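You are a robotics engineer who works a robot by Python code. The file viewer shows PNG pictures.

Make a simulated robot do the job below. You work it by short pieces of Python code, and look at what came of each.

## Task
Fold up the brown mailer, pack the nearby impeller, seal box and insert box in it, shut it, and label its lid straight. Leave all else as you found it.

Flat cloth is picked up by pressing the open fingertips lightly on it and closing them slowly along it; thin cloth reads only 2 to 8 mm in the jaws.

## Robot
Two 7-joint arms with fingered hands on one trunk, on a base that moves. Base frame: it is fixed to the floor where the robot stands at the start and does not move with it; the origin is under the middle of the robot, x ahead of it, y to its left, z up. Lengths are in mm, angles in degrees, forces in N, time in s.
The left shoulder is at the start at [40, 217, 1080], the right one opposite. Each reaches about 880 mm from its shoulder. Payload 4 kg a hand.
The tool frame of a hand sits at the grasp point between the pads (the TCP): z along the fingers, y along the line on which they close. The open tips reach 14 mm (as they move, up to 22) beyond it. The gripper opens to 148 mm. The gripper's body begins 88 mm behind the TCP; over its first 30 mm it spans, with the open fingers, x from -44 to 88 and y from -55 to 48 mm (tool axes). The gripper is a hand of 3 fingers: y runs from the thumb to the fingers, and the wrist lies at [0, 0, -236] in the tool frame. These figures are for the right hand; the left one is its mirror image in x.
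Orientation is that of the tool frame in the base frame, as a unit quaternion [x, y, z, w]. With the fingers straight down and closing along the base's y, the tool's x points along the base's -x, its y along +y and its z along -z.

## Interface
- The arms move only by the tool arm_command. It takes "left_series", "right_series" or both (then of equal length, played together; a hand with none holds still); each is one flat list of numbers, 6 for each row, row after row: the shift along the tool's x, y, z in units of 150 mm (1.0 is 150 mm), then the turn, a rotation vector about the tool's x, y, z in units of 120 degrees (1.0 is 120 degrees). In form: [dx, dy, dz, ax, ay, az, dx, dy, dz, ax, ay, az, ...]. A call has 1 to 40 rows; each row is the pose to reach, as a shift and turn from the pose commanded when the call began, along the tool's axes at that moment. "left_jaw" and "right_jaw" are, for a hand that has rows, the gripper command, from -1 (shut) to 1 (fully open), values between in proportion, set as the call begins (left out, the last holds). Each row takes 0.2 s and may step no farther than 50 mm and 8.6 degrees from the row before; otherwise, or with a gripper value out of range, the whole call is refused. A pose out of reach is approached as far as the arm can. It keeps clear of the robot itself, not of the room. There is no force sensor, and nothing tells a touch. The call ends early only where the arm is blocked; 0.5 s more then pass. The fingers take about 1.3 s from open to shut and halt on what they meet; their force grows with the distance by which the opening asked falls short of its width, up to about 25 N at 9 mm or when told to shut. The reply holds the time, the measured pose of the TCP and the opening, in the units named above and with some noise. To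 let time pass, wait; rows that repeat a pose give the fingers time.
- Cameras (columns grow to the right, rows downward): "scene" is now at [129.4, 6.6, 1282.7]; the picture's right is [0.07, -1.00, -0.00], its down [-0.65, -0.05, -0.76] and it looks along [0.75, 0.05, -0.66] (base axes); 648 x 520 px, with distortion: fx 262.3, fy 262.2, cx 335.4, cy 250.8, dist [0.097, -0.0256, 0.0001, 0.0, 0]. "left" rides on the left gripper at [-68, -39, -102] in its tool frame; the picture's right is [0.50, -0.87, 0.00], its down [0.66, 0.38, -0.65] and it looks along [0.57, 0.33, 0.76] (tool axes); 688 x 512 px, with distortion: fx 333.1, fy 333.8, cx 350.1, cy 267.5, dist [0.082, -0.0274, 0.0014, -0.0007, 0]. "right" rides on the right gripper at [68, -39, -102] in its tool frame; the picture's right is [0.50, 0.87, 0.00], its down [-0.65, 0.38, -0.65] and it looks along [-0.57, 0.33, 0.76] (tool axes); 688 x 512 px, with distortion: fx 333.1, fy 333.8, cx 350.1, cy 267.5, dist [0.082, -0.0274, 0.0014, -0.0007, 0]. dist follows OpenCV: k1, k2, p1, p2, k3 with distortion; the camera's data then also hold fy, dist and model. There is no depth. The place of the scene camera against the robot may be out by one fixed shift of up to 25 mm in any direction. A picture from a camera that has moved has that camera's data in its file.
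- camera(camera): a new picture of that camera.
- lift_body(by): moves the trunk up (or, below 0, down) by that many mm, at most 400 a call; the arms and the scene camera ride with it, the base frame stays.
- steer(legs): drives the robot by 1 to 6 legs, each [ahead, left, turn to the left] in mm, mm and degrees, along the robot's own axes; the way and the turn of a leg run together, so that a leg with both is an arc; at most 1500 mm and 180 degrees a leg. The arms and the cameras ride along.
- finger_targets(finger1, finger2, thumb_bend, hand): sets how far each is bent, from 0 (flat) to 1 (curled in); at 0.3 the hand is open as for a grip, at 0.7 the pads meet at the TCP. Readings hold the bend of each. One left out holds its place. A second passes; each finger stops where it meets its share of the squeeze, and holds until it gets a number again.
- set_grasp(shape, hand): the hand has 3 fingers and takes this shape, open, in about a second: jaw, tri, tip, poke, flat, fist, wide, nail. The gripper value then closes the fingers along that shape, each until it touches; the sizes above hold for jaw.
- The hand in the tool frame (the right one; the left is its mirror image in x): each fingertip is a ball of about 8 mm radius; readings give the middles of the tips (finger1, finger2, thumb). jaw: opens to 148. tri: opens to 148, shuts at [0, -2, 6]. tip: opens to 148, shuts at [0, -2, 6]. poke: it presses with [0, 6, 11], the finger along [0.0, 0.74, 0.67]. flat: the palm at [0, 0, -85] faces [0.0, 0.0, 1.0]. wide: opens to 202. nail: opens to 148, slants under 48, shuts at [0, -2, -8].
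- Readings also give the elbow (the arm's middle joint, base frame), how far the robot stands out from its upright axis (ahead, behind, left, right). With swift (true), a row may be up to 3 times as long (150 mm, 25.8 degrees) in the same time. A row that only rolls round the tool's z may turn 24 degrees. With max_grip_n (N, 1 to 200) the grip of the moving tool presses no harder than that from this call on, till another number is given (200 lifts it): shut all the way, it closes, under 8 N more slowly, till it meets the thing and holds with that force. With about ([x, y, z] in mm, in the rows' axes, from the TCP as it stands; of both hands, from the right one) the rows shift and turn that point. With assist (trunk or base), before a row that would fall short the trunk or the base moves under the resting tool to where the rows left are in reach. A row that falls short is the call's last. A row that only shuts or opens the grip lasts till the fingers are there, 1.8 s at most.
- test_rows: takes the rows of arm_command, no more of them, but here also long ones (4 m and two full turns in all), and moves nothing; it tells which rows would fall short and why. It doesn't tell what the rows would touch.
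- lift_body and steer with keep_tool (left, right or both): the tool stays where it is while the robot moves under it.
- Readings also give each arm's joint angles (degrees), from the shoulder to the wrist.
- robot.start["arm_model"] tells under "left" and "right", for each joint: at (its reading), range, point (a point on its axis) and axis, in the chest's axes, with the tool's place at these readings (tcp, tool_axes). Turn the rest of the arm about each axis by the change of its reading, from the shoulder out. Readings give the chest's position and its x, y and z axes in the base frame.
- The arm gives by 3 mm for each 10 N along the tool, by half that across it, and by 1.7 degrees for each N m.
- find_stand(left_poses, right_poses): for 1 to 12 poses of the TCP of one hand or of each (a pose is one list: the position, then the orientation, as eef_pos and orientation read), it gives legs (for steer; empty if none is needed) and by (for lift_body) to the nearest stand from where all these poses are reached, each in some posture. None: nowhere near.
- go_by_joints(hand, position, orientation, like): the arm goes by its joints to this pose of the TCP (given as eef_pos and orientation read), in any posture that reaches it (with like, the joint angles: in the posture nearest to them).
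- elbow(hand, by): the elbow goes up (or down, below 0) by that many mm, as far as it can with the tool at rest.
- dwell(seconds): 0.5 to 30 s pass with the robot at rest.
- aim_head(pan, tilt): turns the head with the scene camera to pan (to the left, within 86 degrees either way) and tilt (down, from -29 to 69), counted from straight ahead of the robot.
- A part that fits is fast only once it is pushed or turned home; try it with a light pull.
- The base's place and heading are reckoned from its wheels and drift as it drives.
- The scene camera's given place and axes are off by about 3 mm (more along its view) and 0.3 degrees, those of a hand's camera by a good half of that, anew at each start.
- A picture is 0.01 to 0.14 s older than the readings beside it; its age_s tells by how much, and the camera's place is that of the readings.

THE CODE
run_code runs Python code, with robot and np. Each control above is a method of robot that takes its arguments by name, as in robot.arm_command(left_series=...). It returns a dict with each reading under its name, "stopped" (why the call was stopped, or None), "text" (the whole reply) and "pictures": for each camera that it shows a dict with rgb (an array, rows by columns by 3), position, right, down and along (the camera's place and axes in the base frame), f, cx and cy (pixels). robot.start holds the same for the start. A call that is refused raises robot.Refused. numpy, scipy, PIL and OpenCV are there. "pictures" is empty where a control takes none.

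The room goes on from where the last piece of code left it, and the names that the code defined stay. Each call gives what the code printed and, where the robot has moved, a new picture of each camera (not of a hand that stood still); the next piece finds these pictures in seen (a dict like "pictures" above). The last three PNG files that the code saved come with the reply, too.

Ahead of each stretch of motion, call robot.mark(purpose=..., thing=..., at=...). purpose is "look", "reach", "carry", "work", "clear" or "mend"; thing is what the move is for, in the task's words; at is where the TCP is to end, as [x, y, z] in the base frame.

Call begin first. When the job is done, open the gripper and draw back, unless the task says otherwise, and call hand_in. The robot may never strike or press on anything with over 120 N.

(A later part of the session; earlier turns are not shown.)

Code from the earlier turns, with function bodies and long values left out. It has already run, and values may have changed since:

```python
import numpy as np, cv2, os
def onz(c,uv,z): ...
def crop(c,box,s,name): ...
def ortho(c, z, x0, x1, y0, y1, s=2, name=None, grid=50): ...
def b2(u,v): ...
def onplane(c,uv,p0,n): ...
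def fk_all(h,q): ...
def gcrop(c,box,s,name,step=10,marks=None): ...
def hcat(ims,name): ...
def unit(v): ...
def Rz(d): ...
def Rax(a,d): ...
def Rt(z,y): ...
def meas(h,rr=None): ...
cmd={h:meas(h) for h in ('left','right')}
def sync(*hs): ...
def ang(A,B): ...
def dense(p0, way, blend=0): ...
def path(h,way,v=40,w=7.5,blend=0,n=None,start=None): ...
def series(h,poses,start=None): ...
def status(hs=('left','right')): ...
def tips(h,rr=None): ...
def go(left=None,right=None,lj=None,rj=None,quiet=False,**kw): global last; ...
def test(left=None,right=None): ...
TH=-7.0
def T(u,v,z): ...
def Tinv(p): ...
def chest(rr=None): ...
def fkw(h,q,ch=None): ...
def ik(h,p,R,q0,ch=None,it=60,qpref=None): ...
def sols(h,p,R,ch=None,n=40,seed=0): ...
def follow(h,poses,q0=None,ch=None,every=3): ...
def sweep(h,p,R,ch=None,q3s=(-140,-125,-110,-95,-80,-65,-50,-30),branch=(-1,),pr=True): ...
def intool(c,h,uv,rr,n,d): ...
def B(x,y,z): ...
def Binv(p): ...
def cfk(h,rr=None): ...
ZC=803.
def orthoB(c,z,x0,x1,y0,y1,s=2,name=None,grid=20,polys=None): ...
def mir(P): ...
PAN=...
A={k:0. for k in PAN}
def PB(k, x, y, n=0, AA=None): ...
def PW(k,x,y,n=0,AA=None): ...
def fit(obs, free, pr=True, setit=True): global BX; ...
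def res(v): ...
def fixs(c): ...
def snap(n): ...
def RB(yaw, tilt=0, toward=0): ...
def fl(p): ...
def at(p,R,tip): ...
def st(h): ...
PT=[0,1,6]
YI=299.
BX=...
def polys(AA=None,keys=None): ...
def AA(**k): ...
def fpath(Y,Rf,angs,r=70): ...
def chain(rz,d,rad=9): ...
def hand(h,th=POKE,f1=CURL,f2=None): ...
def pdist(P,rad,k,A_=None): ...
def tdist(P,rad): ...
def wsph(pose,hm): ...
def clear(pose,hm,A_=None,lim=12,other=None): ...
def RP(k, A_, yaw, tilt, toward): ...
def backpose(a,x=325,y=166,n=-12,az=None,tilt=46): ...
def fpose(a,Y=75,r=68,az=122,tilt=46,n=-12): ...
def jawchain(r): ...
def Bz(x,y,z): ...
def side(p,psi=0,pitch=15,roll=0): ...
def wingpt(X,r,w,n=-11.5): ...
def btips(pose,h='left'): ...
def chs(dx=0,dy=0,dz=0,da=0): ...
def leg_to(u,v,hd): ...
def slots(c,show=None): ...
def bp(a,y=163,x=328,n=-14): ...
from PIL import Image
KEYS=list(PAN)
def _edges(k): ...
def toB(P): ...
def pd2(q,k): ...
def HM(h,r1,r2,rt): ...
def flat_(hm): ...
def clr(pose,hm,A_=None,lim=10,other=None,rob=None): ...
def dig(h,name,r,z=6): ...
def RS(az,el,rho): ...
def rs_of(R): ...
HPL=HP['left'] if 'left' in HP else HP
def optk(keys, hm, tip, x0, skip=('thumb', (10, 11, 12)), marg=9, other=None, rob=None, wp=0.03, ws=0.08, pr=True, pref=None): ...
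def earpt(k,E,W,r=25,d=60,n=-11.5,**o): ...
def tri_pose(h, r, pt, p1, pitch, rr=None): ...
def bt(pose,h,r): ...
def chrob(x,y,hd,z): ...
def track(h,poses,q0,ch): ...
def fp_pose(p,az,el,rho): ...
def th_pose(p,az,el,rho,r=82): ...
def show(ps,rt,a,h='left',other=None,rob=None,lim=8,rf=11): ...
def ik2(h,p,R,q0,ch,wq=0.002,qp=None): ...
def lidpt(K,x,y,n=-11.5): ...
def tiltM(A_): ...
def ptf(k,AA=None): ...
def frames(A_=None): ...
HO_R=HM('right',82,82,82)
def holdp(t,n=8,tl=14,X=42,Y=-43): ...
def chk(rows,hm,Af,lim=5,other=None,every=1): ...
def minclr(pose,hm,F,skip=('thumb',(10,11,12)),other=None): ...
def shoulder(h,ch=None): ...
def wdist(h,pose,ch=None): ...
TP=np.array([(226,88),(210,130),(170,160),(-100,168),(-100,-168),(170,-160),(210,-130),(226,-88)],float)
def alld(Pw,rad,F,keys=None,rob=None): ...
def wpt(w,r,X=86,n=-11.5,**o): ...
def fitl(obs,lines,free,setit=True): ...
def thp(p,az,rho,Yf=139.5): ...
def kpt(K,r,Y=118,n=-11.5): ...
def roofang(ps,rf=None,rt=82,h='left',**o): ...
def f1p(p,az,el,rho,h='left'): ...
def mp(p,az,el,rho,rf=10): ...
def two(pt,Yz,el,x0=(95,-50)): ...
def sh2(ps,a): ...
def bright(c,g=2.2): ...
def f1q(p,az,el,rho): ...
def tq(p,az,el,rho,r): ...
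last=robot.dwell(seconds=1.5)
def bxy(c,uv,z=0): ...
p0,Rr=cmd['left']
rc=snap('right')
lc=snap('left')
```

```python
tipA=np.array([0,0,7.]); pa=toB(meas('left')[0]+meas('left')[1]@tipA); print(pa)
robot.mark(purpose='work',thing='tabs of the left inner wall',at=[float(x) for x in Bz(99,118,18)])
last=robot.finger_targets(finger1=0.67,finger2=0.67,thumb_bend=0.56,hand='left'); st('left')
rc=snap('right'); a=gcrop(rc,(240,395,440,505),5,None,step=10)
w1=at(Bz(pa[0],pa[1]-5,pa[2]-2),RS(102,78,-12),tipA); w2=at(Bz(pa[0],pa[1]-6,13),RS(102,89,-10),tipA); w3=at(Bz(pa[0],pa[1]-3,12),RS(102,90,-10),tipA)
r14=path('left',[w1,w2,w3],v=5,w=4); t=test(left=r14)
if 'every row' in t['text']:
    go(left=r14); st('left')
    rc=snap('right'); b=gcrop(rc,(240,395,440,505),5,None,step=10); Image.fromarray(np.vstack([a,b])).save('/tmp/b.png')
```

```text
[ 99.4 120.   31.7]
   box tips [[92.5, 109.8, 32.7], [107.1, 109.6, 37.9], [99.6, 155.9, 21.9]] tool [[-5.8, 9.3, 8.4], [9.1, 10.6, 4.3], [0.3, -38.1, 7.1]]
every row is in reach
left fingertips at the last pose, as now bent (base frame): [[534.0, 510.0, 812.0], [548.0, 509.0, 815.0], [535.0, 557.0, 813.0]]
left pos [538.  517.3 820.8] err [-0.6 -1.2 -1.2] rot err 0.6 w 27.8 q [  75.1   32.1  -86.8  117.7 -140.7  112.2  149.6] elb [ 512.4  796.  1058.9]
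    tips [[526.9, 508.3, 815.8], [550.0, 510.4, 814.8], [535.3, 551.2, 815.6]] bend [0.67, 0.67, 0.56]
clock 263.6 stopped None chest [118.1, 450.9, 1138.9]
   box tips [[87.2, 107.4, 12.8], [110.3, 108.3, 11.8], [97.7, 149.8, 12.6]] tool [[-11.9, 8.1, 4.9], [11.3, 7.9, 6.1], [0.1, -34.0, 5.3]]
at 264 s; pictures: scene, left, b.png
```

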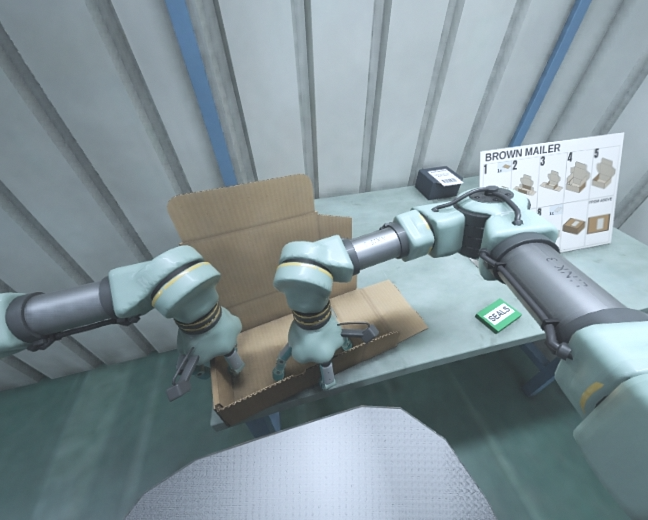

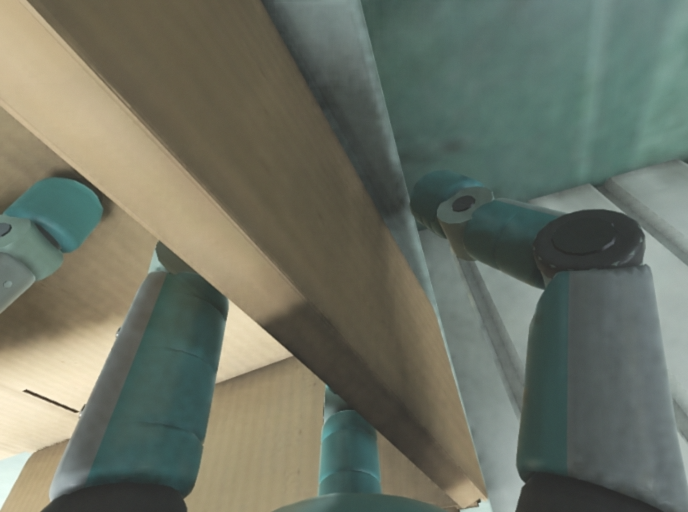

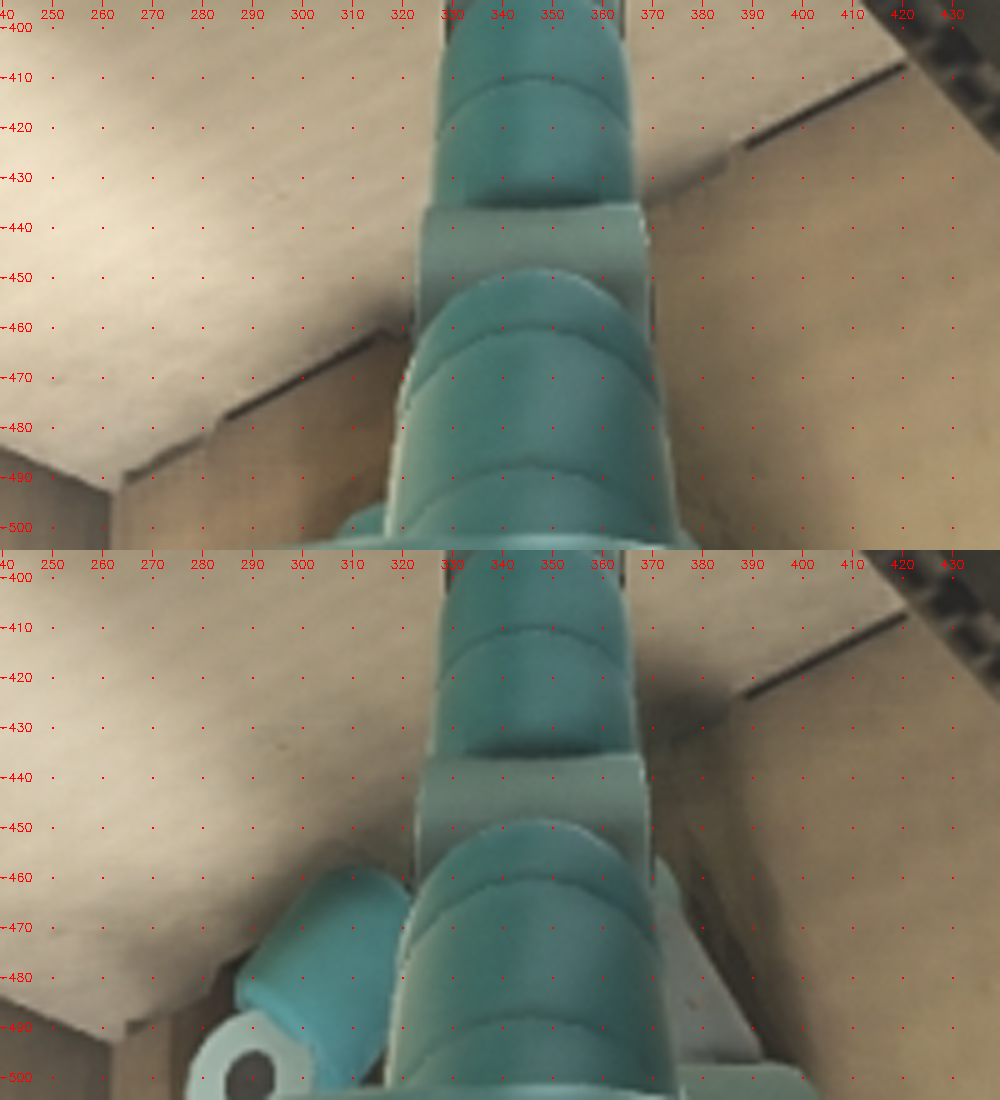

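```python
last=robot.finger_targets(finger1=0.80,finger2=0.80,thumb_bend=0.80,hand='left'); st('left'); print(last['left_gripper_width'])
rc=snap('right'); a=gcrop(rc,(240,395,440,505),5,None,step=10)
w4=at(Bz(pa[0],pa[1]+1,16),RS(102,80,-10),tipA)
go(left=path('left',[w4],v=1.5,w=1.7)); st('left')
rc=snap('right'); b=gcrop(rc,(240,395,440,505),5,None,step=10); Image.fromarray(np.vstack([a,b])).save('/tmp/b.png')
```

```text
box tips [[93.6, 114.4, 13.5], [104.5, 114.8, 12.6], [98.3, 135.0, 9.4]] tool [[-5.5, 4.9, 2.6], [5.4, 5.0, 3.6], [-0.1, -15.4, 6.9]]
5.7
left pos [537.9 523.4 821. ] err [-0.2 -0.3 -4.9] rot err 0.8 w 6.1 q [  70.7   39.1  -82.2  122.8 -139.6  102.8  151.4] elb [ 489.1  834.8 1042.1]
    tips [[532.5, 514.7, 817.5], [544.7, 516.4, 817.9], [537.1, 536.0, 812.6]] bend [0.7, 0.7, 0.66]
clock 266.2 stopped None chest [119.3, 452.6, 1138.4]
   box tips [[93.1, 113.5, 14.5], [105.3, 114.5, 14.9], [98.7, 134.6, 9.6]] tool [[-6.3, 7.6, 4.5], [6.0, 7.0, 4.5], [0.0, -13.8, 6.3]]
at 266 s; pictures: scene, left, b.png
```

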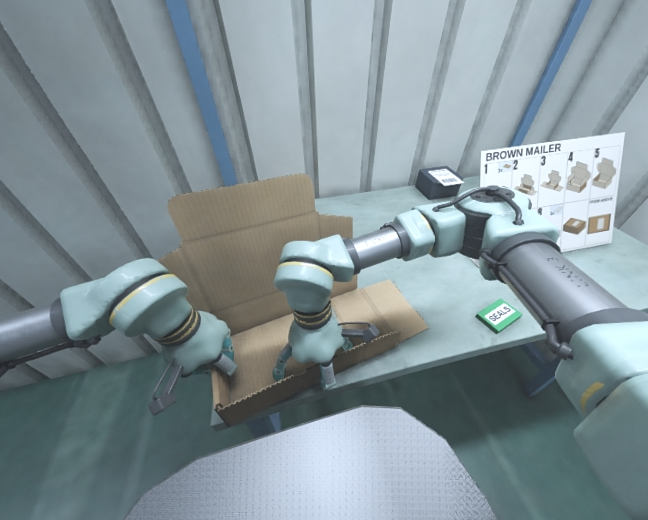

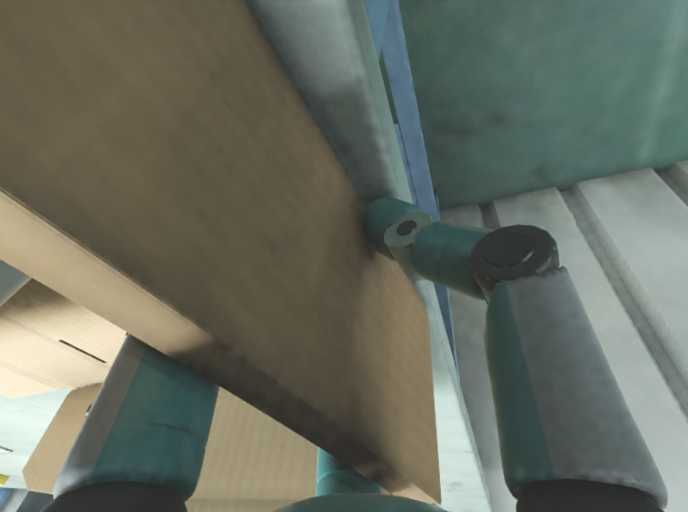

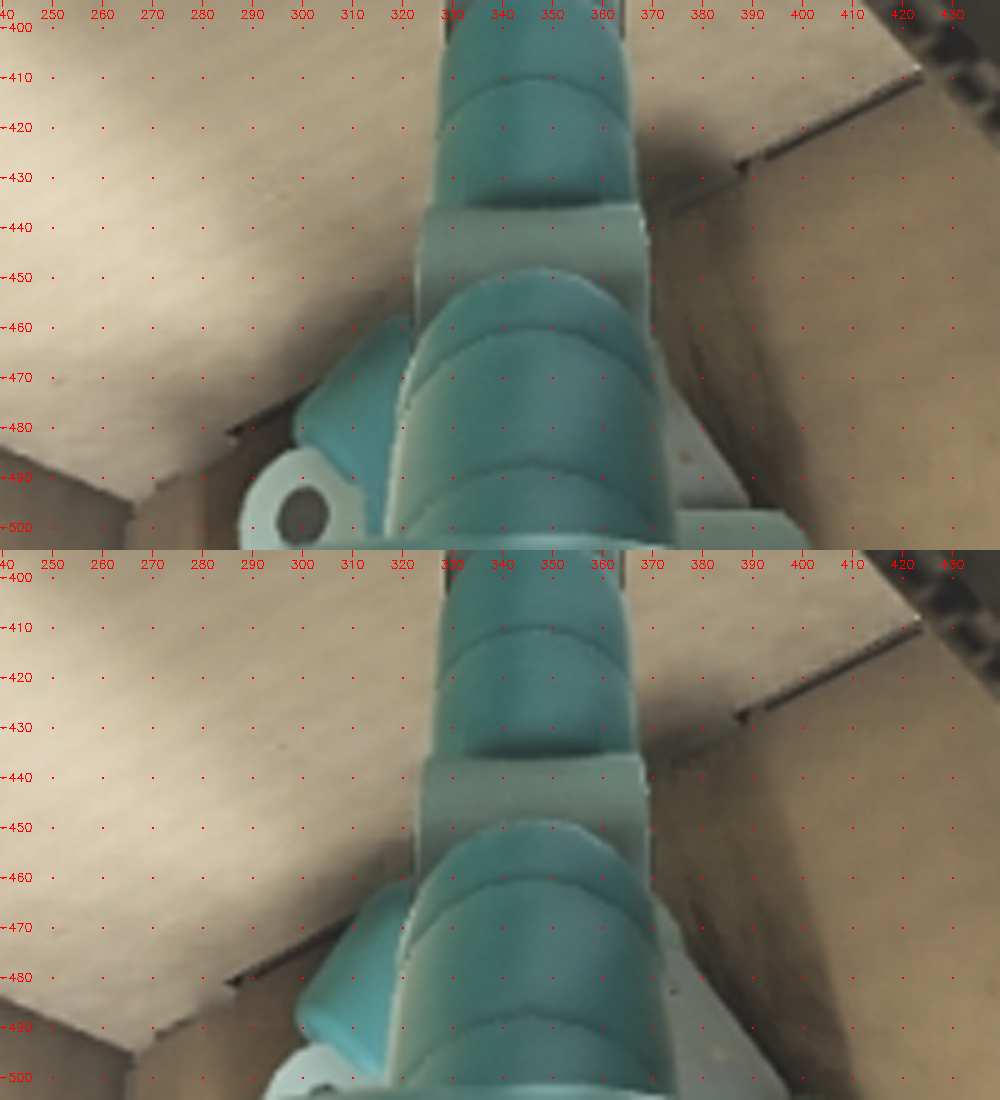

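```python
w5=at(Bz(pa[0],pa[1]+1,6.0),RS(102,90,-10),tipA)
go(left=path('left',[w5],v=2.5,w=2.5)+[w5]); st('left')
rc=snap('right'); lc=snap('left'); sc=snap('scene')
gcrop(rc,(240,395,440,505),5,'/tmp/b.png',step=10); gcrop(sc,(190,370,260,435),14,'/tmp/a.png',step=0);
```

```text
left pos [539.  522.  817.8] err [ 0.6 -0.5  1.8] rot err 0.6 w 5.4 q [  75.6   32.9  -87.8  117.9 -140.   110.8  150. ] elb [ 509.9  800.  1059.1]
    tips [[533.2, 515.6, 814.9], [545.6, 515.5, 813.3], [538.2, 534.2, 812.9]] bend [0.71, 0.71, 0.66]
clock 267.4 stopped None chest [118.4, 452.9, 1137.9]
   box tips [[93.9, 114.4, 11.9], [106.2, 113.7, 10.3], [99.8, 132.7, 9.9]] tool [[-6.3, 5.9, 2.8], [6.0, 7.0, 4.5], [0.2, -12.2, 4.9]]
at 267 s; pictures: scene, left, b.png, a.png
```

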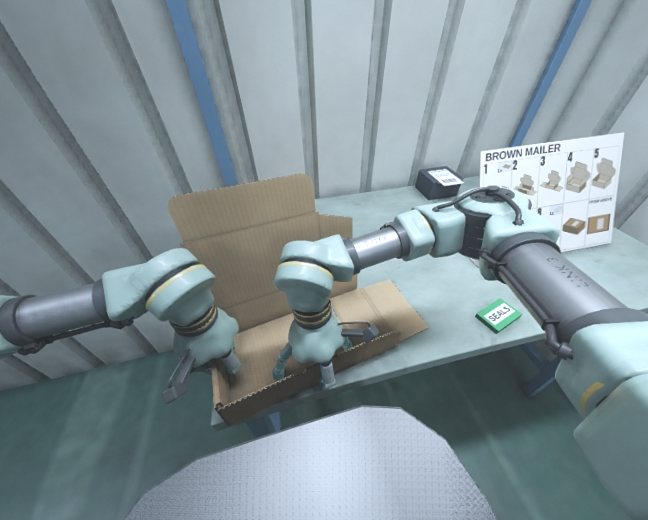

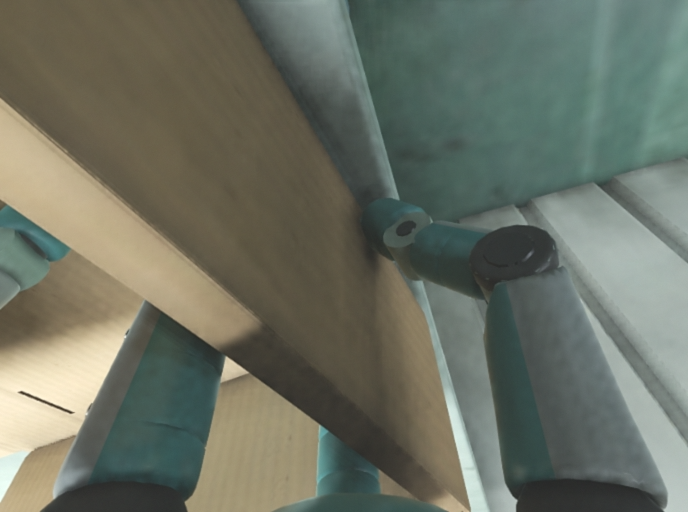

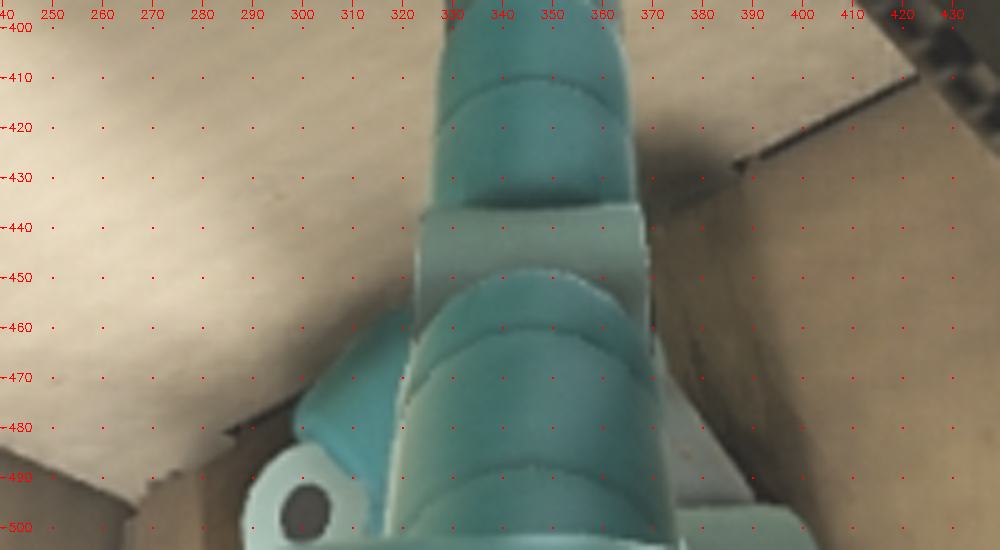

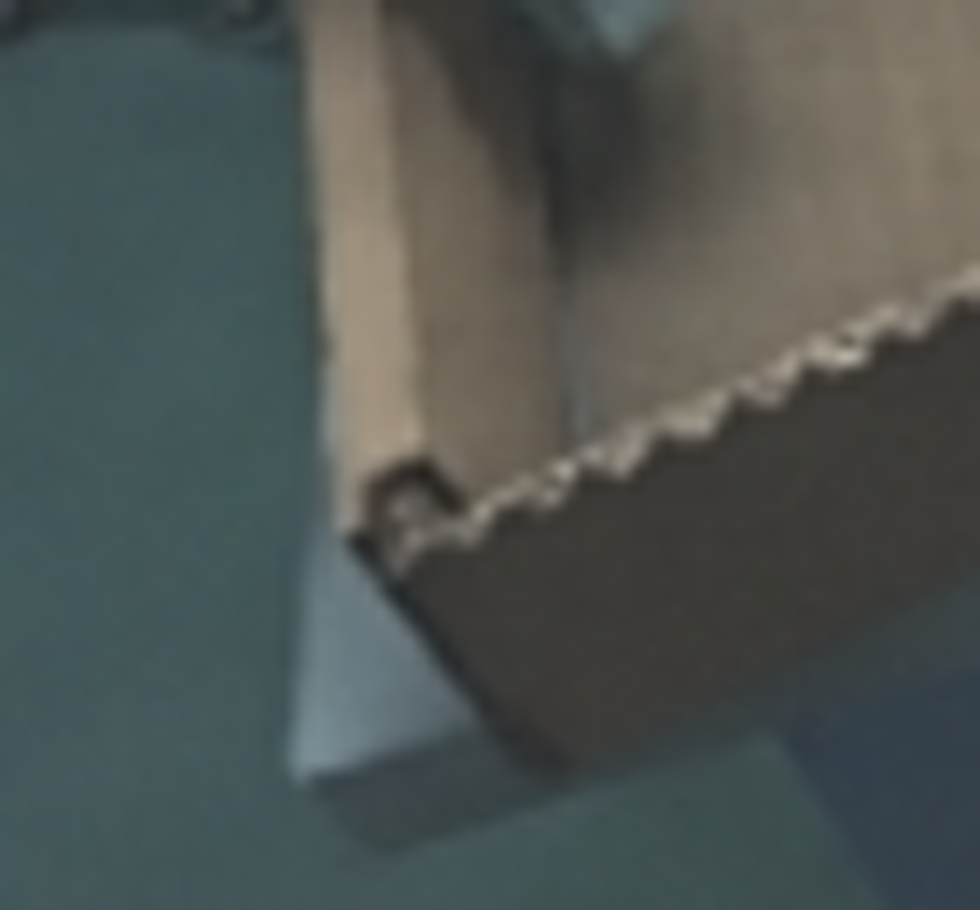

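```python
A.update(RL=88.,IL=93.,OL=90.,FL=90.,KL=90.,F=85.,K=86.)
fitl([(sc,(427.5,328.5),'IR',5,-YI),(sc,(390.5,280),'IR',166.5,-YI),(sc,(215,408.5),'OL',0,211,-1.5),(lc,(20,392),'base',113,-122),(lc,(74,412),'base',149,-122)][:3],[],['x','y','a'],setit=False)
BX0={'o':BX['o']+[0,-2,0],'a':BX['a']}
BX1={'o':T(25,-165,0),'a':TH-20.}
def carry(pose,b0,b1): 
    Q=Rz(b1['a']-b0['a']); return (Q@(pose[0]-b0['o'])+b1['o'],Q@pose[1])
L0=(cmd['left'][0]+[0,0,2.0],cmd['left'][1])
bs=[{'o':BX0['o']+(BX1['o']-BX0['o'])*s,'a':BX0['a']+(BX1['a']-BX0['a'])*s} for s in np.linspace(0,1,9)]
pl=[L0]*5+[carry(L0,BX0,b) for b in bs[1:]]
keep=dict(BX); BX.update(BX1)
print('robot in new box frame',toB(np.r_[last['robot x, y, heading'][:2],803]))
WAIT=at(Bz(-30,-262,85),RS(-102,32,-15),dig('right','thumb',32))
h32=HM('right',32,32,32); print(clr(WAIT,h32,A,lim=30))
BX.update(keep)
up=(cmd['right'][0]+[0,0,112]+Rz(BX['a'])@[-8,0,0],cmd['right'][1])
pr_=path('right',[up],v=26); mid=(up[0]+Rz(BX['a'])@[-15,-90,20],up[1]); 
pr_+=path('right',[WAIT],v=36,w=7.5,start=up)
print(len(pl),len(pr_))
for i,p in enumerate(pr_):
    BX.update(bs[min(max(i-4,0),8)]); s=clr(p,HO_R,A,lim=14,other=(pl[min(i,len(pl)-1)],HM('left',10,10,14)))
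    if s: print(i,s)
BX.update(keep)
follow('right',pr_,every=3); follow('left',pl,every=6); t=test(left=pl,right=pr_)
```

```text
o [439.  396.5   0. ] T [   6.6 -151.8] a 2.7 {} res [4.3 3.6 1. ] []
robot in new box frame [-337.4  -92.4    0. ]

13 19
1 f112-trunk 25
2 f112-trunk 23
3 f112-trunk 22
4 f112-trunk 20
5 f112-trunk 12
6 f112-trunk 6
7 thumb12-FR 12, f112-trunk 1
8 thumb12-FR 6, f112-trunk -2
9 thumb12-FR 1, f112-trunk -3
10 thumb12-FR -0, f112-trunk -4
11 thumb12-FR 1, f112-trunk -3
12 thumb12-FR 9, f112-trunk -2
13 f112-trunk 2
14 f112-trunk 10
15 f112-trunk 18
0 [444.6 356.2 841.1] q [  84.   22.  -97.  116. -117.  104.  111.] e 0 0 elb [ 461.   84. 1101.] wr [ 502.  359. 1070.]
3 [439.8 356.  908.3] q [  91.   23.  -92.  118. -111.  109.  111.] e 0 0 elb [ 462.   82. 1144.] wr [ 497.  359. 1137.]
6 [421.8 328.6 928.8] q [  87.   35.  -83.  127. -109.  105.  122.] e 0 0 elb [ 422.   16. 1128.] wr [ 472.  289. 1156.]
9 [397.2 287.7 926. ] q [  77.   54.  -73.  139. -107.   93.  135.] e 0 0 elb [ 330.  -69. 1093.] wr [ 420.  192. 1140.]
11 [380.9 260.4 924.1] q [  31.   41.  -12.  142. -135.  139.  114.] e 7 1 elb [272. -18. 916.] wr [ 388.  130. 1122.]
12 [372.7 246.8 923.1] q [  23.   34.    5.  142. -153.  162.   95.] e 13 2 elb [252.  15. 872.] wr [ 372.   99. 1110.]
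13 [364.5 233.1 922.2] q [  16.   32.   15.  142. -152.  162.   94.] e 18 3 elb [219.  20. 856.] wr [ 351.   70. 1097.]
14 [356.3 219.5 921.2] q [  10.   31.   25.  142. -151.  162.   92.] e 20 3 elb [188.  30. 841.] wr [ 326.   44. 1083.]
15 [348.1 205.8 920.3] q [   5.   28.   35.  142. -150.  162.   91.] e 21 3 elb [159.  43. 828.] wr [ 298.   23. 1069.]
16 [339.9 192.2 919.3] q [   0.   25.   44.  142. -149.  162.   90.] e 21 3 elb [133.  60. 817.] wr [ 268.    6. 1055.]
17 [331.8 178.6 918.3] q [  -3.   21.   52.  142. -148.  162.   90.] e 19 3 elb [112.  79. 807.] wr [ 237.   -5. 1043.]
18 [323.6 164.9 917.4] q [  -6.   18.   59.  142. -146.  162.   90.] e 16 2 elb [ 95. 100. 800.] wr [ 206.  -12. 1031.]
0 [538.4 522.5 818. ] q [  75.   33.  -88.  116. -139.  110.  149.] e 0 0 elb [ 508.  800. 1058.] wr [ 538.  523. 1054.]
6 [556.8 506.  818. ] q [  77.   30.  -89.  111. -137.  108.  140.] e 0 0 elb [ 516.  782. 1064.] wr [ 557.  506. 1054.]
12 [600.2 445.6 818. ] q [  81.   19.  -92.   95. -131.  103.  115.] e 0 0 elb [ 535.  716. 1080.] wr [ 600.  446. 1054.]
right hand would fall short: row 12, 13, 14, 15, 16, 17, 18, 19 (row 12: joint 4 at its end (1 is at the shoulder); short by 6.0 mm and 3.0 degrees; the last pose is in reach with the trunk moved by 50.0 mm; with assist the robot looks for a place from which the rows are in reach)
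left fingertips at the last pose, as now bent (base frame): [[591.0, 443.0, 813.0], [602.0, 437.0, 812.0], [605.0, 458.0, 811.0]]
right fingertips at the last pose, as now bent (base frame): [[322.0, 172.0, 916.0], [395.0, 126.0, 929.0], [283.0, 149.0, 845.0]]
at 267 s; pictures: scene
```

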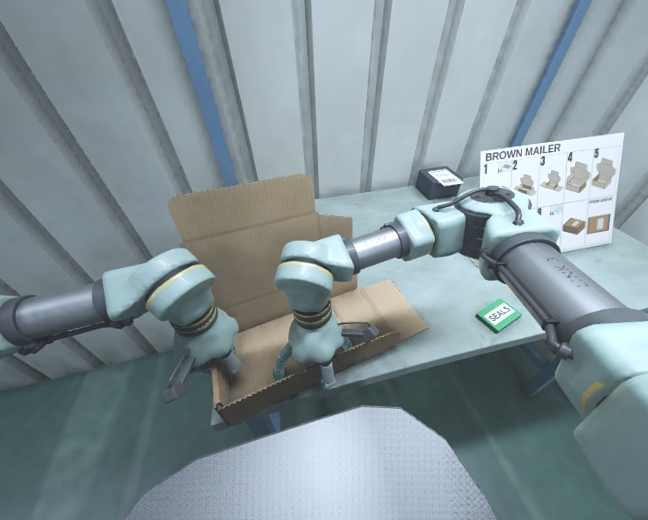

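```python
import inspect, types
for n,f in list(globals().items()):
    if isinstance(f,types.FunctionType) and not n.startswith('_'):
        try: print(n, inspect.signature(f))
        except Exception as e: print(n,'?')
print(BX, A)
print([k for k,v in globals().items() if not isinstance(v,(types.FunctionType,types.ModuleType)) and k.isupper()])
from PIL import Image
for c in ['scene','left','right']:
    p=robot.camera(camera=c)['pictures'][c]
    Image.fromarray(p['rgb']).save(f'now_{c}.png')
```

```text
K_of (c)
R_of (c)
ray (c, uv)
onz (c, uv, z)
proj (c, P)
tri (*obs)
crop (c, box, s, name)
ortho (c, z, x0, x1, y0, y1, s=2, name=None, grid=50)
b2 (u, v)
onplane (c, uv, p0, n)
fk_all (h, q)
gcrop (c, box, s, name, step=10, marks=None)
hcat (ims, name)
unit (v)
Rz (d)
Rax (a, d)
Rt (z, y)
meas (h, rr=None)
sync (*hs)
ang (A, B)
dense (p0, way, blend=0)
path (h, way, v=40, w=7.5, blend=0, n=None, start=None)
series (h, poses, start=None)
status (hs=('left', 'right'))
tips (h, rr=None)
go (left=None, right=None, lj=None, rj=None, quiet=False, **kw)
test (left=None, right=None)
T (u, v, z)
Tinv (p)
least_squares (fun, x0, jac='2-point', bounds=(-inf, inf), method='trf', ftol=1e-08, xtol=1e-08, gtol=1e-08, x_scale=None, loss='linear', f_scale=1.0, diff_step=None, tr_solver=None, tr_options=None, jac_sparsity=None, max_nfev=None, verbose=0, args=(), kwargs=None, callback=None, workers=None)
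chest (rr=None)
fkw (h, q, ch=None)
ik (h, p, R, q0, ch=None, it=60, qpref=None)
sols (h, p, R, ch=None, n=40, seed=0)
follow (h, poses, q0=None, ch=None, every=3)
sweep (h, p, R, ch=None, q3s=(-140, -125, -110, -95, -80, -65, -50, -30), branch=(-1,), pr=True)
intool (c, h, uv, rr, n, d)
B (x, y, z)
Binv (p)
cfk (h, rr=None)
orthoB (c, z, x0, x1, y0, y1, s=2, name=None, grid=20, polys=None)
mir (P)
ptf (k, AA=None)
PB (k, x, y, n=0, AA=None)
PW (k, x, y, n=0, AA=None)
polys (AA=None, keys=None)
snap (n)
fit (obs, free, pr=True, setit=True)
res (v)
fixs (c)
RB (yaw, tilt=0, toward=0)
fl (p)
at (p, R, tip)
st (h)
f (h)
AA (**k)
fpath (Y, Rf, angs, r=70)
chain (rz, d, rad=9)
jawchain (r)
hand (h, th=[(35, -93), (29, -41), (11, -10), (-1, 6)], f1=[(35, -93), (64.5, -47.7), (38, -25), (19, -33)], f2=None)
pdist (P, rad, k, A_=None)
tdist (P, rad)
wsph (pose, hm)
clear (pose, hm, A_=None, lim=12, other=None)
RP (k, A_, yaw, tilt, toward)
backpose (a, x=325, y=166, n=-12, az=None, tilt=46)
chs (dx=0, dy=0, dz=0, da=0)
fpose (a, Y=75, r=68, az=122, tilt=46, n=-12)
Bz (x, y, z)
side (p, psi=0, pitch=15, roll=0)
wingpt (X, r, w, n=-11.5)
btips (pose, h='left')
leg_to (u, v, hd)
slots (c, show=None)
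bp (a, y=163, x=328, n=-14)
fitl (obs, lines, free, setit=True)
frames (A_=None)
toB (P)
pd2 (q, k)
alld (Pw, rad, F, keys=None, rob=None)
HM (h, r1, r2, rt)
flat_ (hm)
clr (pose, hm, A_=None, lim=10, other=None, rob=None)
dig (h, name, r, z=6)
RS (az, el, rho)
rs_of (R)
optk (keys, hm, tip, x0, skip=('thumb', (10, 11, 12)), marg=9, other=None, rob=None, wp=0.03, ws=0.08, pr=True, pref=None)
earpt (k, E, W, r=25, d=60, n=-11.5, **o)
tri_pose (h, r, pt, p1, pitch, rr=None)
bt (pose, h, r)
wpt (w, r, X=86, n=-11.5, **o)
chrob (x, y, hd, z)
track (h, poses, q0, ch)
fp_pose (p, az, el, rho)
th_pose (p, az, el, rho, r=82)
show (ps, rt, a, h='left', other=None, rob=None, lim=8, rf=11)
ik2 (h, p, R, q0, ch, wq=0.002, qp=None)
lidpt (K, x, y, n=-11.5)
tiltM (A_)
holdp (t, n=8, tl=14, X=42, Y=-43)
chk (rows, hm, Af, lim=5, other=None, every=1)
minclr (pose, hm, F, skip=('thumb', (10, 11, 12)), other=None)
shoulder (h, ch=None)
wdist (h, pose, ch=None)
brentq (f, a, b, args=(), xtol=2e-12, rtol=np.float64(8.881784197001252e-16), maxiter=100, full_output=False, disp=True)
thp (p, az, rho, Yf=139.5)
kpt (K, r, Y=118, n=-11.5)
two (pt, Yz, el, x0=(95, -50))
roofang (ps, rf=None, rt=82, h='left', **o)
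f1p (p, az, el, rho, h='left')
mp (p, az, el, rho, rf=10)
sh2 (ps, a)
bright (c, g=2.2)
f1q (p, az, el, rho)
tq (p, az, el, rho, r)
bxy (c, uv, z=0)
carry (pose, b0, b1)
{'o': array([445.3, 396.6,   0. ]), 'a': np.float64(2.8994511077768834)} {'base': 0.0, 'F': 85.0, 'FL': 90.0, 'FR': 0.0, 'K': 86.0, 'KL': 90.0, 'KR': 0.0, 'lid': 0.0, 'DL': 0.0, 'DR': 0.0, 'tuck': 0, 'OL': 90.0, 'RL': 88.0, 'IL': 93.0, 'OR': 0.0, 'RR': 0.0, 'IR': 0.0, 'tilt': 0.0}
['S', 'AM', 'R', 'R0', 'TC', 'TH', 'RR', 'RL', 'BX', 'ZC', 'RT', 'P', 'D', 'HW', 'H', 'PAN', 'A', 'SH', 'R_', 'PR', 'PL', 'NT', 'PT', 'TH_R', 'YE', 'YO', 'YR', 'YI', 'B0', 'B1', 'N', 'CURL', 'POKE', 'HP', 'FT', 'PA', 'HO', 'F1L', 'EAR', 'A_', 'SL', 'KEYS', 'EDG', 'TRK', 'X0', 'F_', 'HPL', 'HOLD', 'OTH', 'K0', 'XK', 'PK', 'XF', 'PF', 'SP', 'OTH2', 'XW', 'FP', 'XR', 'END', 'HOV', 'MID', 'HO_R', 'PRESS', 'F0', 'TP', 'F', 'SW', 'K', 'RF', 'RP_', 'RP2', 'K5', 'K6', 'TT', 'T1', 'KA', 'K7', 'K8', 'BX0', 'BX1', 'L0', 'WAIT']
at 267 s; pictures: now_scene.png, now_left.png, now_right.png
```

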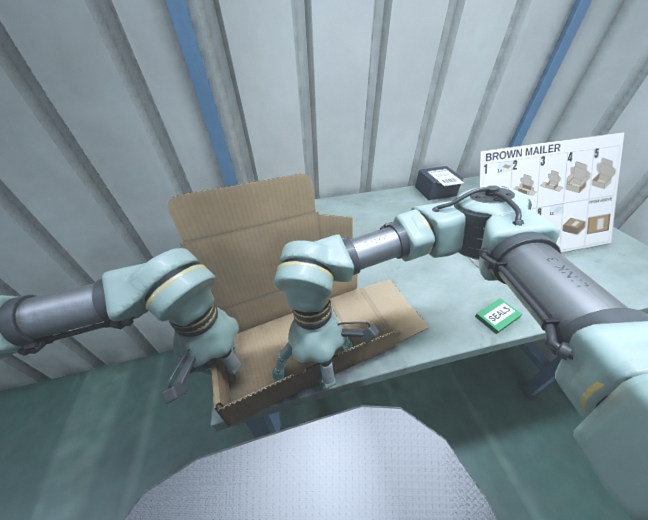

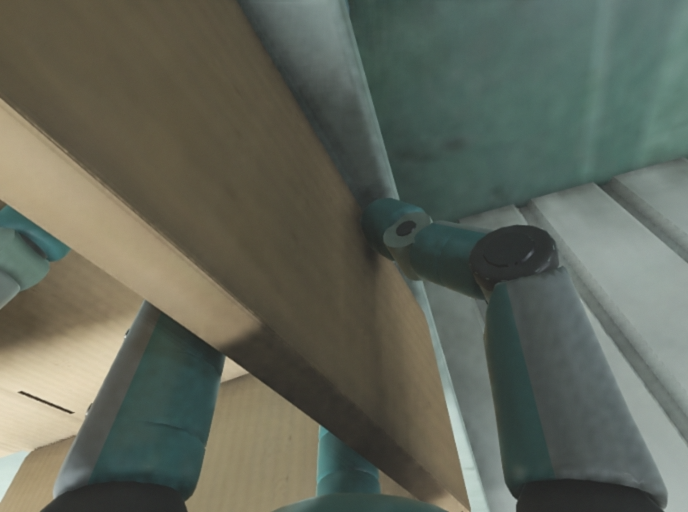

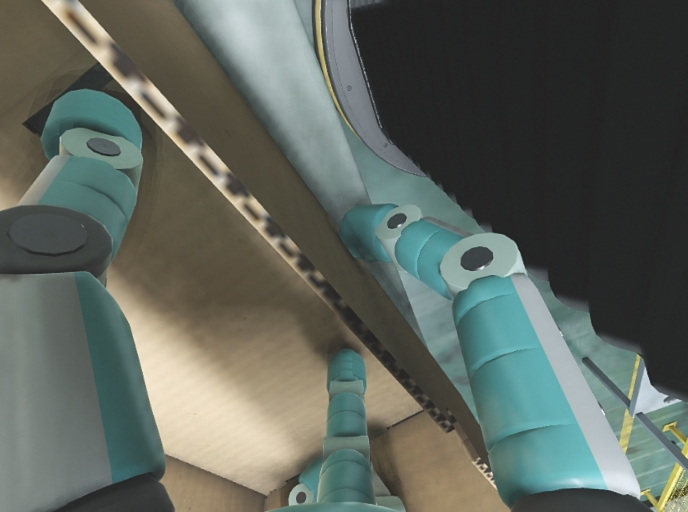

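```python
print(PAN); print(KEYS); print(TP); print(PT); print(HPL.keys() if hasattr(HPL,'keys') else type(HPL))
st('left'); st('right')
print({k:(v if k!='pictures' else None) for k,v in last.items() if k!='text'})
```

```text
{'base': (None, None, None, [(0, 128.18), (171.5, 128.18), (171.5, -128.18), (0, -128.18)]), 'F': ('base', (0, 0.0), (0, 1), [(0, 124.729), (-82.992, 124.729), (-82.992, 9.86), (-73.112, 0.0), (-82.992, -9.86), (-82.992, -124.729), (0, -124.729)]), 'FL': ('F', (0, 124.729), (1, 0), [(-1.976, 124.729), (-1.976, 200.158), (-4.9399999999999995, 203.609), (-64.22, 203.609), (-76.076, 180.438), (-81.016, 124.729)]), 'FR': ('F', (0, -124.729), (-1, 0), [(-1.976, -124.729), (-1.976, -200.158), (-4.9399999999999995, -203.609), (-64.22, -203.609), (-76.076, -180.438), (-81.016, -124.729)]), 'K': ('base', (171.5, 0.0), (0, -1), [(171.5, 124.729), (256, 124.729), (256, -124.729), (171.5, -124.729)]), 'KL': ('K', (0, 124.729), (1, 0), [(173.5, 124.729), (173.5, 200.158), (176.5, 203.609), (236.5, 203.609), (248.5, 180.438), (253.5, 124.729)]), 'KR': ('K', (0, -124.729), (-1, 0), [(173.5, -124.729), (173.5, -200.158), (176.5, -203.609), (236.5, -203.609), (248.5, -180.438), (253.5, -124.729)]), 'lid': ('K', (256, 0.0), (0, -1), [(256, 118.32), (422, 118.32), (422, -118.32), (256, -118.32)]), 'DL': ('lid', (0, 118.32), (1, 0), [(258, 118.32), (262, 136.068), (277, 157.76), (300, 177.48), (330, 193.256), (388, 193.256), (412, 120.292)]), 'DR': ('lid', (0, -118.32), (-1, 0), [(258, -118.32), (262, -136.068), (277, -157.76), (300, -177.48), (330, -193.256), (388, -193.256), (412, -120.292)]), 'tuck': ('lid', (422, 0.0), (0, -1), [(422, 114.376), (485, 111.41799999999999), (502, 96.628), (502, -96.628), (485, -111.41799999999999), (422, -114.376)]), 'OL': ('base',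 (0, 128.18), (1, 0), [(0, 128.18), (-0.988, 211.004), (172.5, 211.004), (171.5, 128.18)]), 'RL': ('OL', (0, 211.004), (1, 0), [(2, 211.004), (2, 218.399), (169.5, 218.399), (169.5, 211.004)]), 'IL': ('RL', (0, 218.399), (1, 0), [(2, 218.399), (5, 299.251), (24, 299.251), (26, 301.716), (55, 301.716), (57, 299.251), (114, 299.251), (116, 301.716), (146, 301.716), (148, 299.251), (166.5, 299.251), (169.5, 218.399)]), 'OR': ('base', (0, -128.18), (-1, 0), [(0, -128.18), (-0.988, -211.004), (172.5, -211.004), (171.5, -128.18)]), 'RR': ('OR', (0, -211.004), (-1, 0), [(2, -211.004), (2, -218.399), (169.5, -218.399), (169.5, -211.004)]), 'IR': ('RR', (0, -218.399), (-1, 0), [(2, -218.399), (5, -299.251), (24, -299.251), (26, -301.716), (55, -301.716), (57, -299.251), (114, -299.251), (116, -301.716), (146, -301.716), (148, -299.251), (166.5, -299.251), (169.5, -218.399)])}
['base', 'F', 'FL', 'FR', 'K', 'KL', 'KR', 'lid', 'DL', 'DR', 'tuck', 'OL', 'RL', 'IL', 'OR', 'RR', 'IR']
[[ 226.   88.]
 [ 210.  130.]
 [ 170.  160.]
 [-100.  168.]
 [-100. -168.]
 [ 170. -160.]
 [ 210. -130.]
 [ 226.  -88.]]
[0, 1, 6]
dict_keys(['thumb', 'f1', 'f2', 'palm', 'cam'])
   box tips [[93.9, 114.4, 11.9], [106.2, 113.7, 10.3], [99.8, 132.7, 9.9]] tool [[-6.3, 5.9, 2.8], [6.0, 7.0, 4.5], [0.2, -12.2, 4.9]]
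   box tips [[-8.4, -42.0, 18.6], [39.2, 29.0, 6.9], [37.7, -113.0, 6.2]] tool [[5.9, 2.9, 4.1], [-72.1, 39.8, 6.1], [0.2, -82.4, 6.1]]
{'stopped': None, 'clock': 267.4, 'left_eef_pos': [539.0, 522.0, 817.8], 'left_orientation': [0.999, 0.042, 0.005, -0.002], 'left_gripper_width': 5.4, 'left_shape': 'fingers', 'left_bend': [0.71, 0.71, 0.66], 'left_fingertips': [[-6.3, 5.9, 2.8], [6.0, 7.0, 4.5], [0.2, -12.2, 4.9]], 'left_joint angles': [75.6, 32.9, -87.8, 117.9, -140.0, 110.8, 150.0], 'left_elbow': [509.9, 800.0, 1059.1], 'right_eef_pos': [446.2, 355.0, 824.2], 'right_orientation': [-0.282, 0.954, 0.028, -0.101], 'right_gripper_width': 69.0, 'right_shape': 'fingers', 'right_bend': [0.71, 0.29, 0.32], 'right_fingertips': [[5.9, 2.9, 4.1], [-72.1, 39.8, 6.1], [0.2, -82.4, 6.1]], 'right_joint angles': [82.6, 22.6, -97.5, 117.7, -120.6, 102.0, 113.8], 'right_elbow': [462.2, 81.8, 1090.7], "left joints allow a turn about the tool's z of": [350.0, -40.0], 'trunk travel left (down, up)': [-310.0, 196.0], 'robot x, y, heading': [113.1, 452.0, -6.6], 'stands out': [471.0, 276.0, 452.0, 390.0], 'chest position': [118.4, 452.9, 1137.9], 'chest axes': [[0.9937, -0.112, -0.0021], [0.112, 0.9937, -0.0005], [0.0022, 0.0002, 1.0]], 'head pan, tilt': [-14.9, 42.0], 'pictures': None}
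at 267 s; pictures: none, as the robot has not moved
```

```python
BX0=dict(o=BX['o'].copy(),a=BX['a']); print(BX0)
BX1=dict(o=T(0,-160,0),a=TH-10.); print(BX1)
def setB(b): BX['o']=b['o'].copy(); BX['a']=b['a']
setB(BX1)
print('robot in box',Binv(list(last['robot x, y, heading'][:2])+[0]),last['robot x, y, heading'][2]-BX['a'])
H32=HM('right',32,32,32)
R=RS(-90,35,0)
for n in ['f1','f2','thumb']: print(n,Rz(-BX['a'])@R@dig('right',n,32))
print('cam',Rz(-BX['a'])@R@[68,-39,-102])
Es=[0,20,45,70,90,107]
print('KR first'); kk=[earpt('KR',E,86,r=50,d=62) for E in Es]
XK,PK=optk(kk,H32,dig('right','f1',32),[(a,35,0) for a in np.linspace(-80,-115,6)],skip=('f1',(10,11,12)),marg=8)
print('FR second'); kf=[earpt('FR',E,85,r=50,d=62,KR=57) for E in Es]
XF,PF=optk(kf,H32,dig('right','f2',32),[(a,35,0) for a in np.linspace(-100,-65,6)],skip=('f2',(10,11,12)),marg=8)
q=follow('right',PK+PF,every=1)
setB(BX0)
```

```text
{'o': array([445.3, 396.6,   0. ]), 'a': np.float64(2.8994511077768834)}
{'o': array([431.5, 389.2,   0. ]), 'a': -17.0}
robot in box [-322.9  -33.     0. ] 10.4
f1 [-27.7  14.1   9.7]
f2 [27.7 14.1  9.7]
thumb [ -0.  -13.4 -29.7]
cam [ -68.  -105.9   26.6]
KR first
[ 186. -187.   49.] [-26.  21.  24.] f112-KR 0
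[ 165. -187.   51.] [-42.  23.  20.] f112-KR 0
[ 139. -177.   52.] [-63.  28.  13.] f112-KR 1
[ 121. -157.   54.] [-83.  33.   9.] f112-KR 0
[ 113. -136.   54.] [-100.   35.    4.] f112-KR 1
[ 113. -118.   54.] [-115.   38.    1.] f112-KR 1
FR second
[ -16. -187.   49.] [-140.   16.   47.] f14-trunk 20, f212-FR 1
[   6. -187.   51.] [-137.   18.   14.] f14-trunk 23, f212-FR 0
[  31. -177.   53.] [-120.   29.   -6.] f212-FR 1
[  50. -157.   55.] [-99.  34.  -5.] f212-FR 0
[  57. -136.   55.] [-81.  36.  -1.] f212-FR 1
[  58. -118.   55.] [-67.  38.   3.] f212-FR 1
0 [581.8 174.9 851.3] q [ 75.  36. -98.  54. -80. 126. -12.] e 50 11 elb [ 408.   12. 1057.] wr [669.  40. 962.]
1 [565.3 171.7 850.8] q [  75.   32. -103.   36.  -81.  140.  -20.] e 0 0 elb [ 419.   31. 1047.] wr [676. -14. 945.]
2 [545.  175.4 850.1] q [ 67.  54. -85.  73. -63.  94.  35.] e 0 0 elb [ 318.  -65. 1047.] wr [581. -30. 959.]
3 [528.7 187.7 850.1] q [ 62.  66. -83.  99. -59.  59.  72.] e 0 0 elb [ 247. -104. 1062.] wr [495.  -7. 978.]
4 [519.6 201.2 849.3] q [ 65.  73. -90. 117. -71.  31. 113.] e 0 0 elb [ 214. -117. 1081.] wr [432.  30. 986.]
5 [515.8 214.5 848.5] q [ 67.  75. -94. 118. -73.  24. 128.] e 29 8 elb [ 203. -121. 1089.] wr [418.  25. 987.]
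6 [345.8 216.2 823.5] q [ -49.   45.   -8.  118. -161.  -27.  151.] e 71 11 elb [-76.   2. 943.] wr [140.  80. 783.]
7 [361.2 224.  834.5] q [ -41.   26.  -15.  118. -161.  -12.  151.] e 119 16 elb [-83. 101. 871.] wr [158. 182. 755.]
8 [381.3 224.8 847.6] q [ 34.  79. -96. 118. -92. -25. 151.] e 139 9 elb [ 140. -123. 1058.] wr [263.  15. 848.]
9 [401.7 226.4 849.8] q [  68.   84. -107.  136.  -82.   16.  132.] e 0 0 elb [ 144. -130. 1108.] wr [316.  50. 981.]
10 [416.7 232.6 849.2] q [  70.   77. -101.  125.  -65.   39.   98.] e 0 0 elb [ 193. -124. 1097.] wr [389.  43. 987.]
11 [427.4 241.7 848.3] q [ 74.  69. -99. 117. -67.  56.  82.] e 0 0 elb [ 245. -110. 1090.] wr [447.  57. 993.]
at 267 s; pictures: none, as the robot has not moved
```

```python
setB(BX1)
print('KR first'); kk=[earpt('KR',E,86,r=50,d=62) for E in Es]
XK,PK=optk(kk,H32,dig('right','f2',32),[(-85,35,0)]*6,skip=('f2',(9,10,11,12)),marg=6,wp=0.08,ws=0.15)
print('FR second'); kf=[earpt('FR',E,85,r=50,d=62,KR=k) for E,k in zip(Es,[57,57,57,75,110,113])]
XF,PF=optk(kf,H32,dig('right','f1',32),[(-90,35,0)]*6,skip=('f1',(9,10,11,12)),marg=6,wp=0.08,ws=0.15)
for (p,a) in kf: show(at(p,RS(-90,35,0),dig('right','f1',32)),32,a,'right',rf=32)
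q=follow('right',PK+PF,every=1,q0=[62,66,-83,99,-59,59,72])
setB(BX0)
```

```text
KR first
[ 186. -187.   49.] [-85.  41.  -4.] thumb11-IR 6, f212-KR 0
[ 165. -187.   51.] [-85.  39.  -3.] thumb11-IR 6, f212-KR 0
[ 139. -177.   52.] [-85.  37.  -2.] f212-KR 1
[ 121. -157.   54.] [-85.  37.  -1.] f212-KR 1
[ 113. -136.   54.] [-85.  36.  -1.] f212-KR 1
[ 113. -118.   54.] [-85.  36.  -1.] f212-KR 1
FR second
[ -16. -187.   49.] [-91.  41.   3.] thumb11-IR 6, f112-FR 1
[   6. -187.   51.] [-92.  39.   2.] thumb11-IR 6, f112-FR 0
[  31. -177.   53.] [-92.  38.   0.] f112-FR 0
[  50. -157.   55.] [-94.  37.  -1.] f112-FR 0, f212-KR 6
[  57. -136.   55.] [-92.  36.  -1.] f112-FR 1
[  58. -118.   55.] [-92.  36.  -1.] f112-FR 1
[-90.  35.   0.] f1 [-16, -187, 49] f2 [40, -187, 49] th [12, -214, 9] | thumb12-OR 2, thumb11-RR 1, thumb11-IR 1, f112-FR 1
[-90.  35.   0.] f1 [6, -187, 51] f2 [61, -187, 51] th [34, -214, 11] | thumb12-OR 4, thumb11-RR 3, thumb11-IR 3, thumb11-table 6, f112-FR 0
[-90.  35.   0.] f1 [31, -177, 53] f2 [87, -177, 53] th [59, -204, 14] | thumb11-OR 5, thumb11-RR 5, thumb10-IR 5, thumb11-table 8, f112-FR 1
[-90.  35.   0.] f1 [50, -157, 55] f2 [105, -157, 55] th [77, -184, 15] | thumb11-OR 6, thumb8-RR 7, f112-FR 0, f212-KR 2
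[-90.  35.   0.] f1 [57, -136, 55] f2 [113, -136, 55] th [85, -164, 16] | thumb11-OR 7, f112-FR 1
[-90.  35.   0.] f1 [58, -118, 55] f2 [113, -118, 55] th [86, -145, 16] | thumb11-OR 7, f112-FR 1, f212-KR 7
0 [524.3 148.6 845.2] q [ 68.  70. -87. 100. -66.  60.  90.] e 0 0 elb [ 235. -112. 1083.] wr [487. -26. 999.]
1 [503.6 154.6 846. ] q [ 66.  72. -87. 104. -64.  57.  88.] e 0 0 elb [ 218. -117. 1084.] wr [466. -24. 995.]
2 [482.7 171.6 846.9] q [ 64.  74. -87. 109. -63.  53.  89.] e 0 0 elb [ 204. -120. 1085.] wr [444. -11. 990.]
3 [470.9 196.1 847.8] q [ 63.  74. -88. 114. -64.  48.  93.] e 0 0 elb [ 204. -120. 1083.] wr [432.  11. 988.]
4 [469.7 217.9 848. ] q [ 63.  73. -88. 117. -67.  44.  98.] e 0 0 elb [ 212. -117. 1079.] wr [430.  31. 987.]
5 [474.5 235.8 848. ] q [ 64.  71. -89. 118. -69.  42. 103.] e 0 0 elb [ 225. -113. 1074.] wr [435.  49. 986.]
6 [384.6 193.  845. ] q [ 62.  87. -94. 133. -79.  35. 109.] e 0 0 elb [ 128. -131. 1116.] wr [ 329.   25. 1001.]
7 [404.8 186.3 845.8] q [ 62.  86. -93. 129. -72.  36. 103.] e 0 0 elb [ 138. -131. 1111.] wr [347.  14. 996.]
8 [431.1 188.3 847. ] q [ 63.  83. -92. 125. -68.  36. 103.] e 0 0 elb [ 156. -129. 1103.] wr [370.  12. 991.]
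9 [453.6 201.3 847.8] q [ 64.  79. -92. 124. -70.  34. 110.] e 0 0 elb [ 177. -126. 1095.] wr [387.  25. 989.]
10 [467.6 219.3 848.5] q [ 65.  75. -92. 123. -71.  34. 112.] e 0 0 elb [ 199. -121. 1087.] wr [404.  40. 988.]
11 [474.  237.2 848.6] q [ 66.  73. -93. 123. -75.  32. 117.] e 0 0 elb [ 215. -117. 1082.] wr [412.  57. 987.]
at 267 s; pictures: none, as the robot has not moved
```

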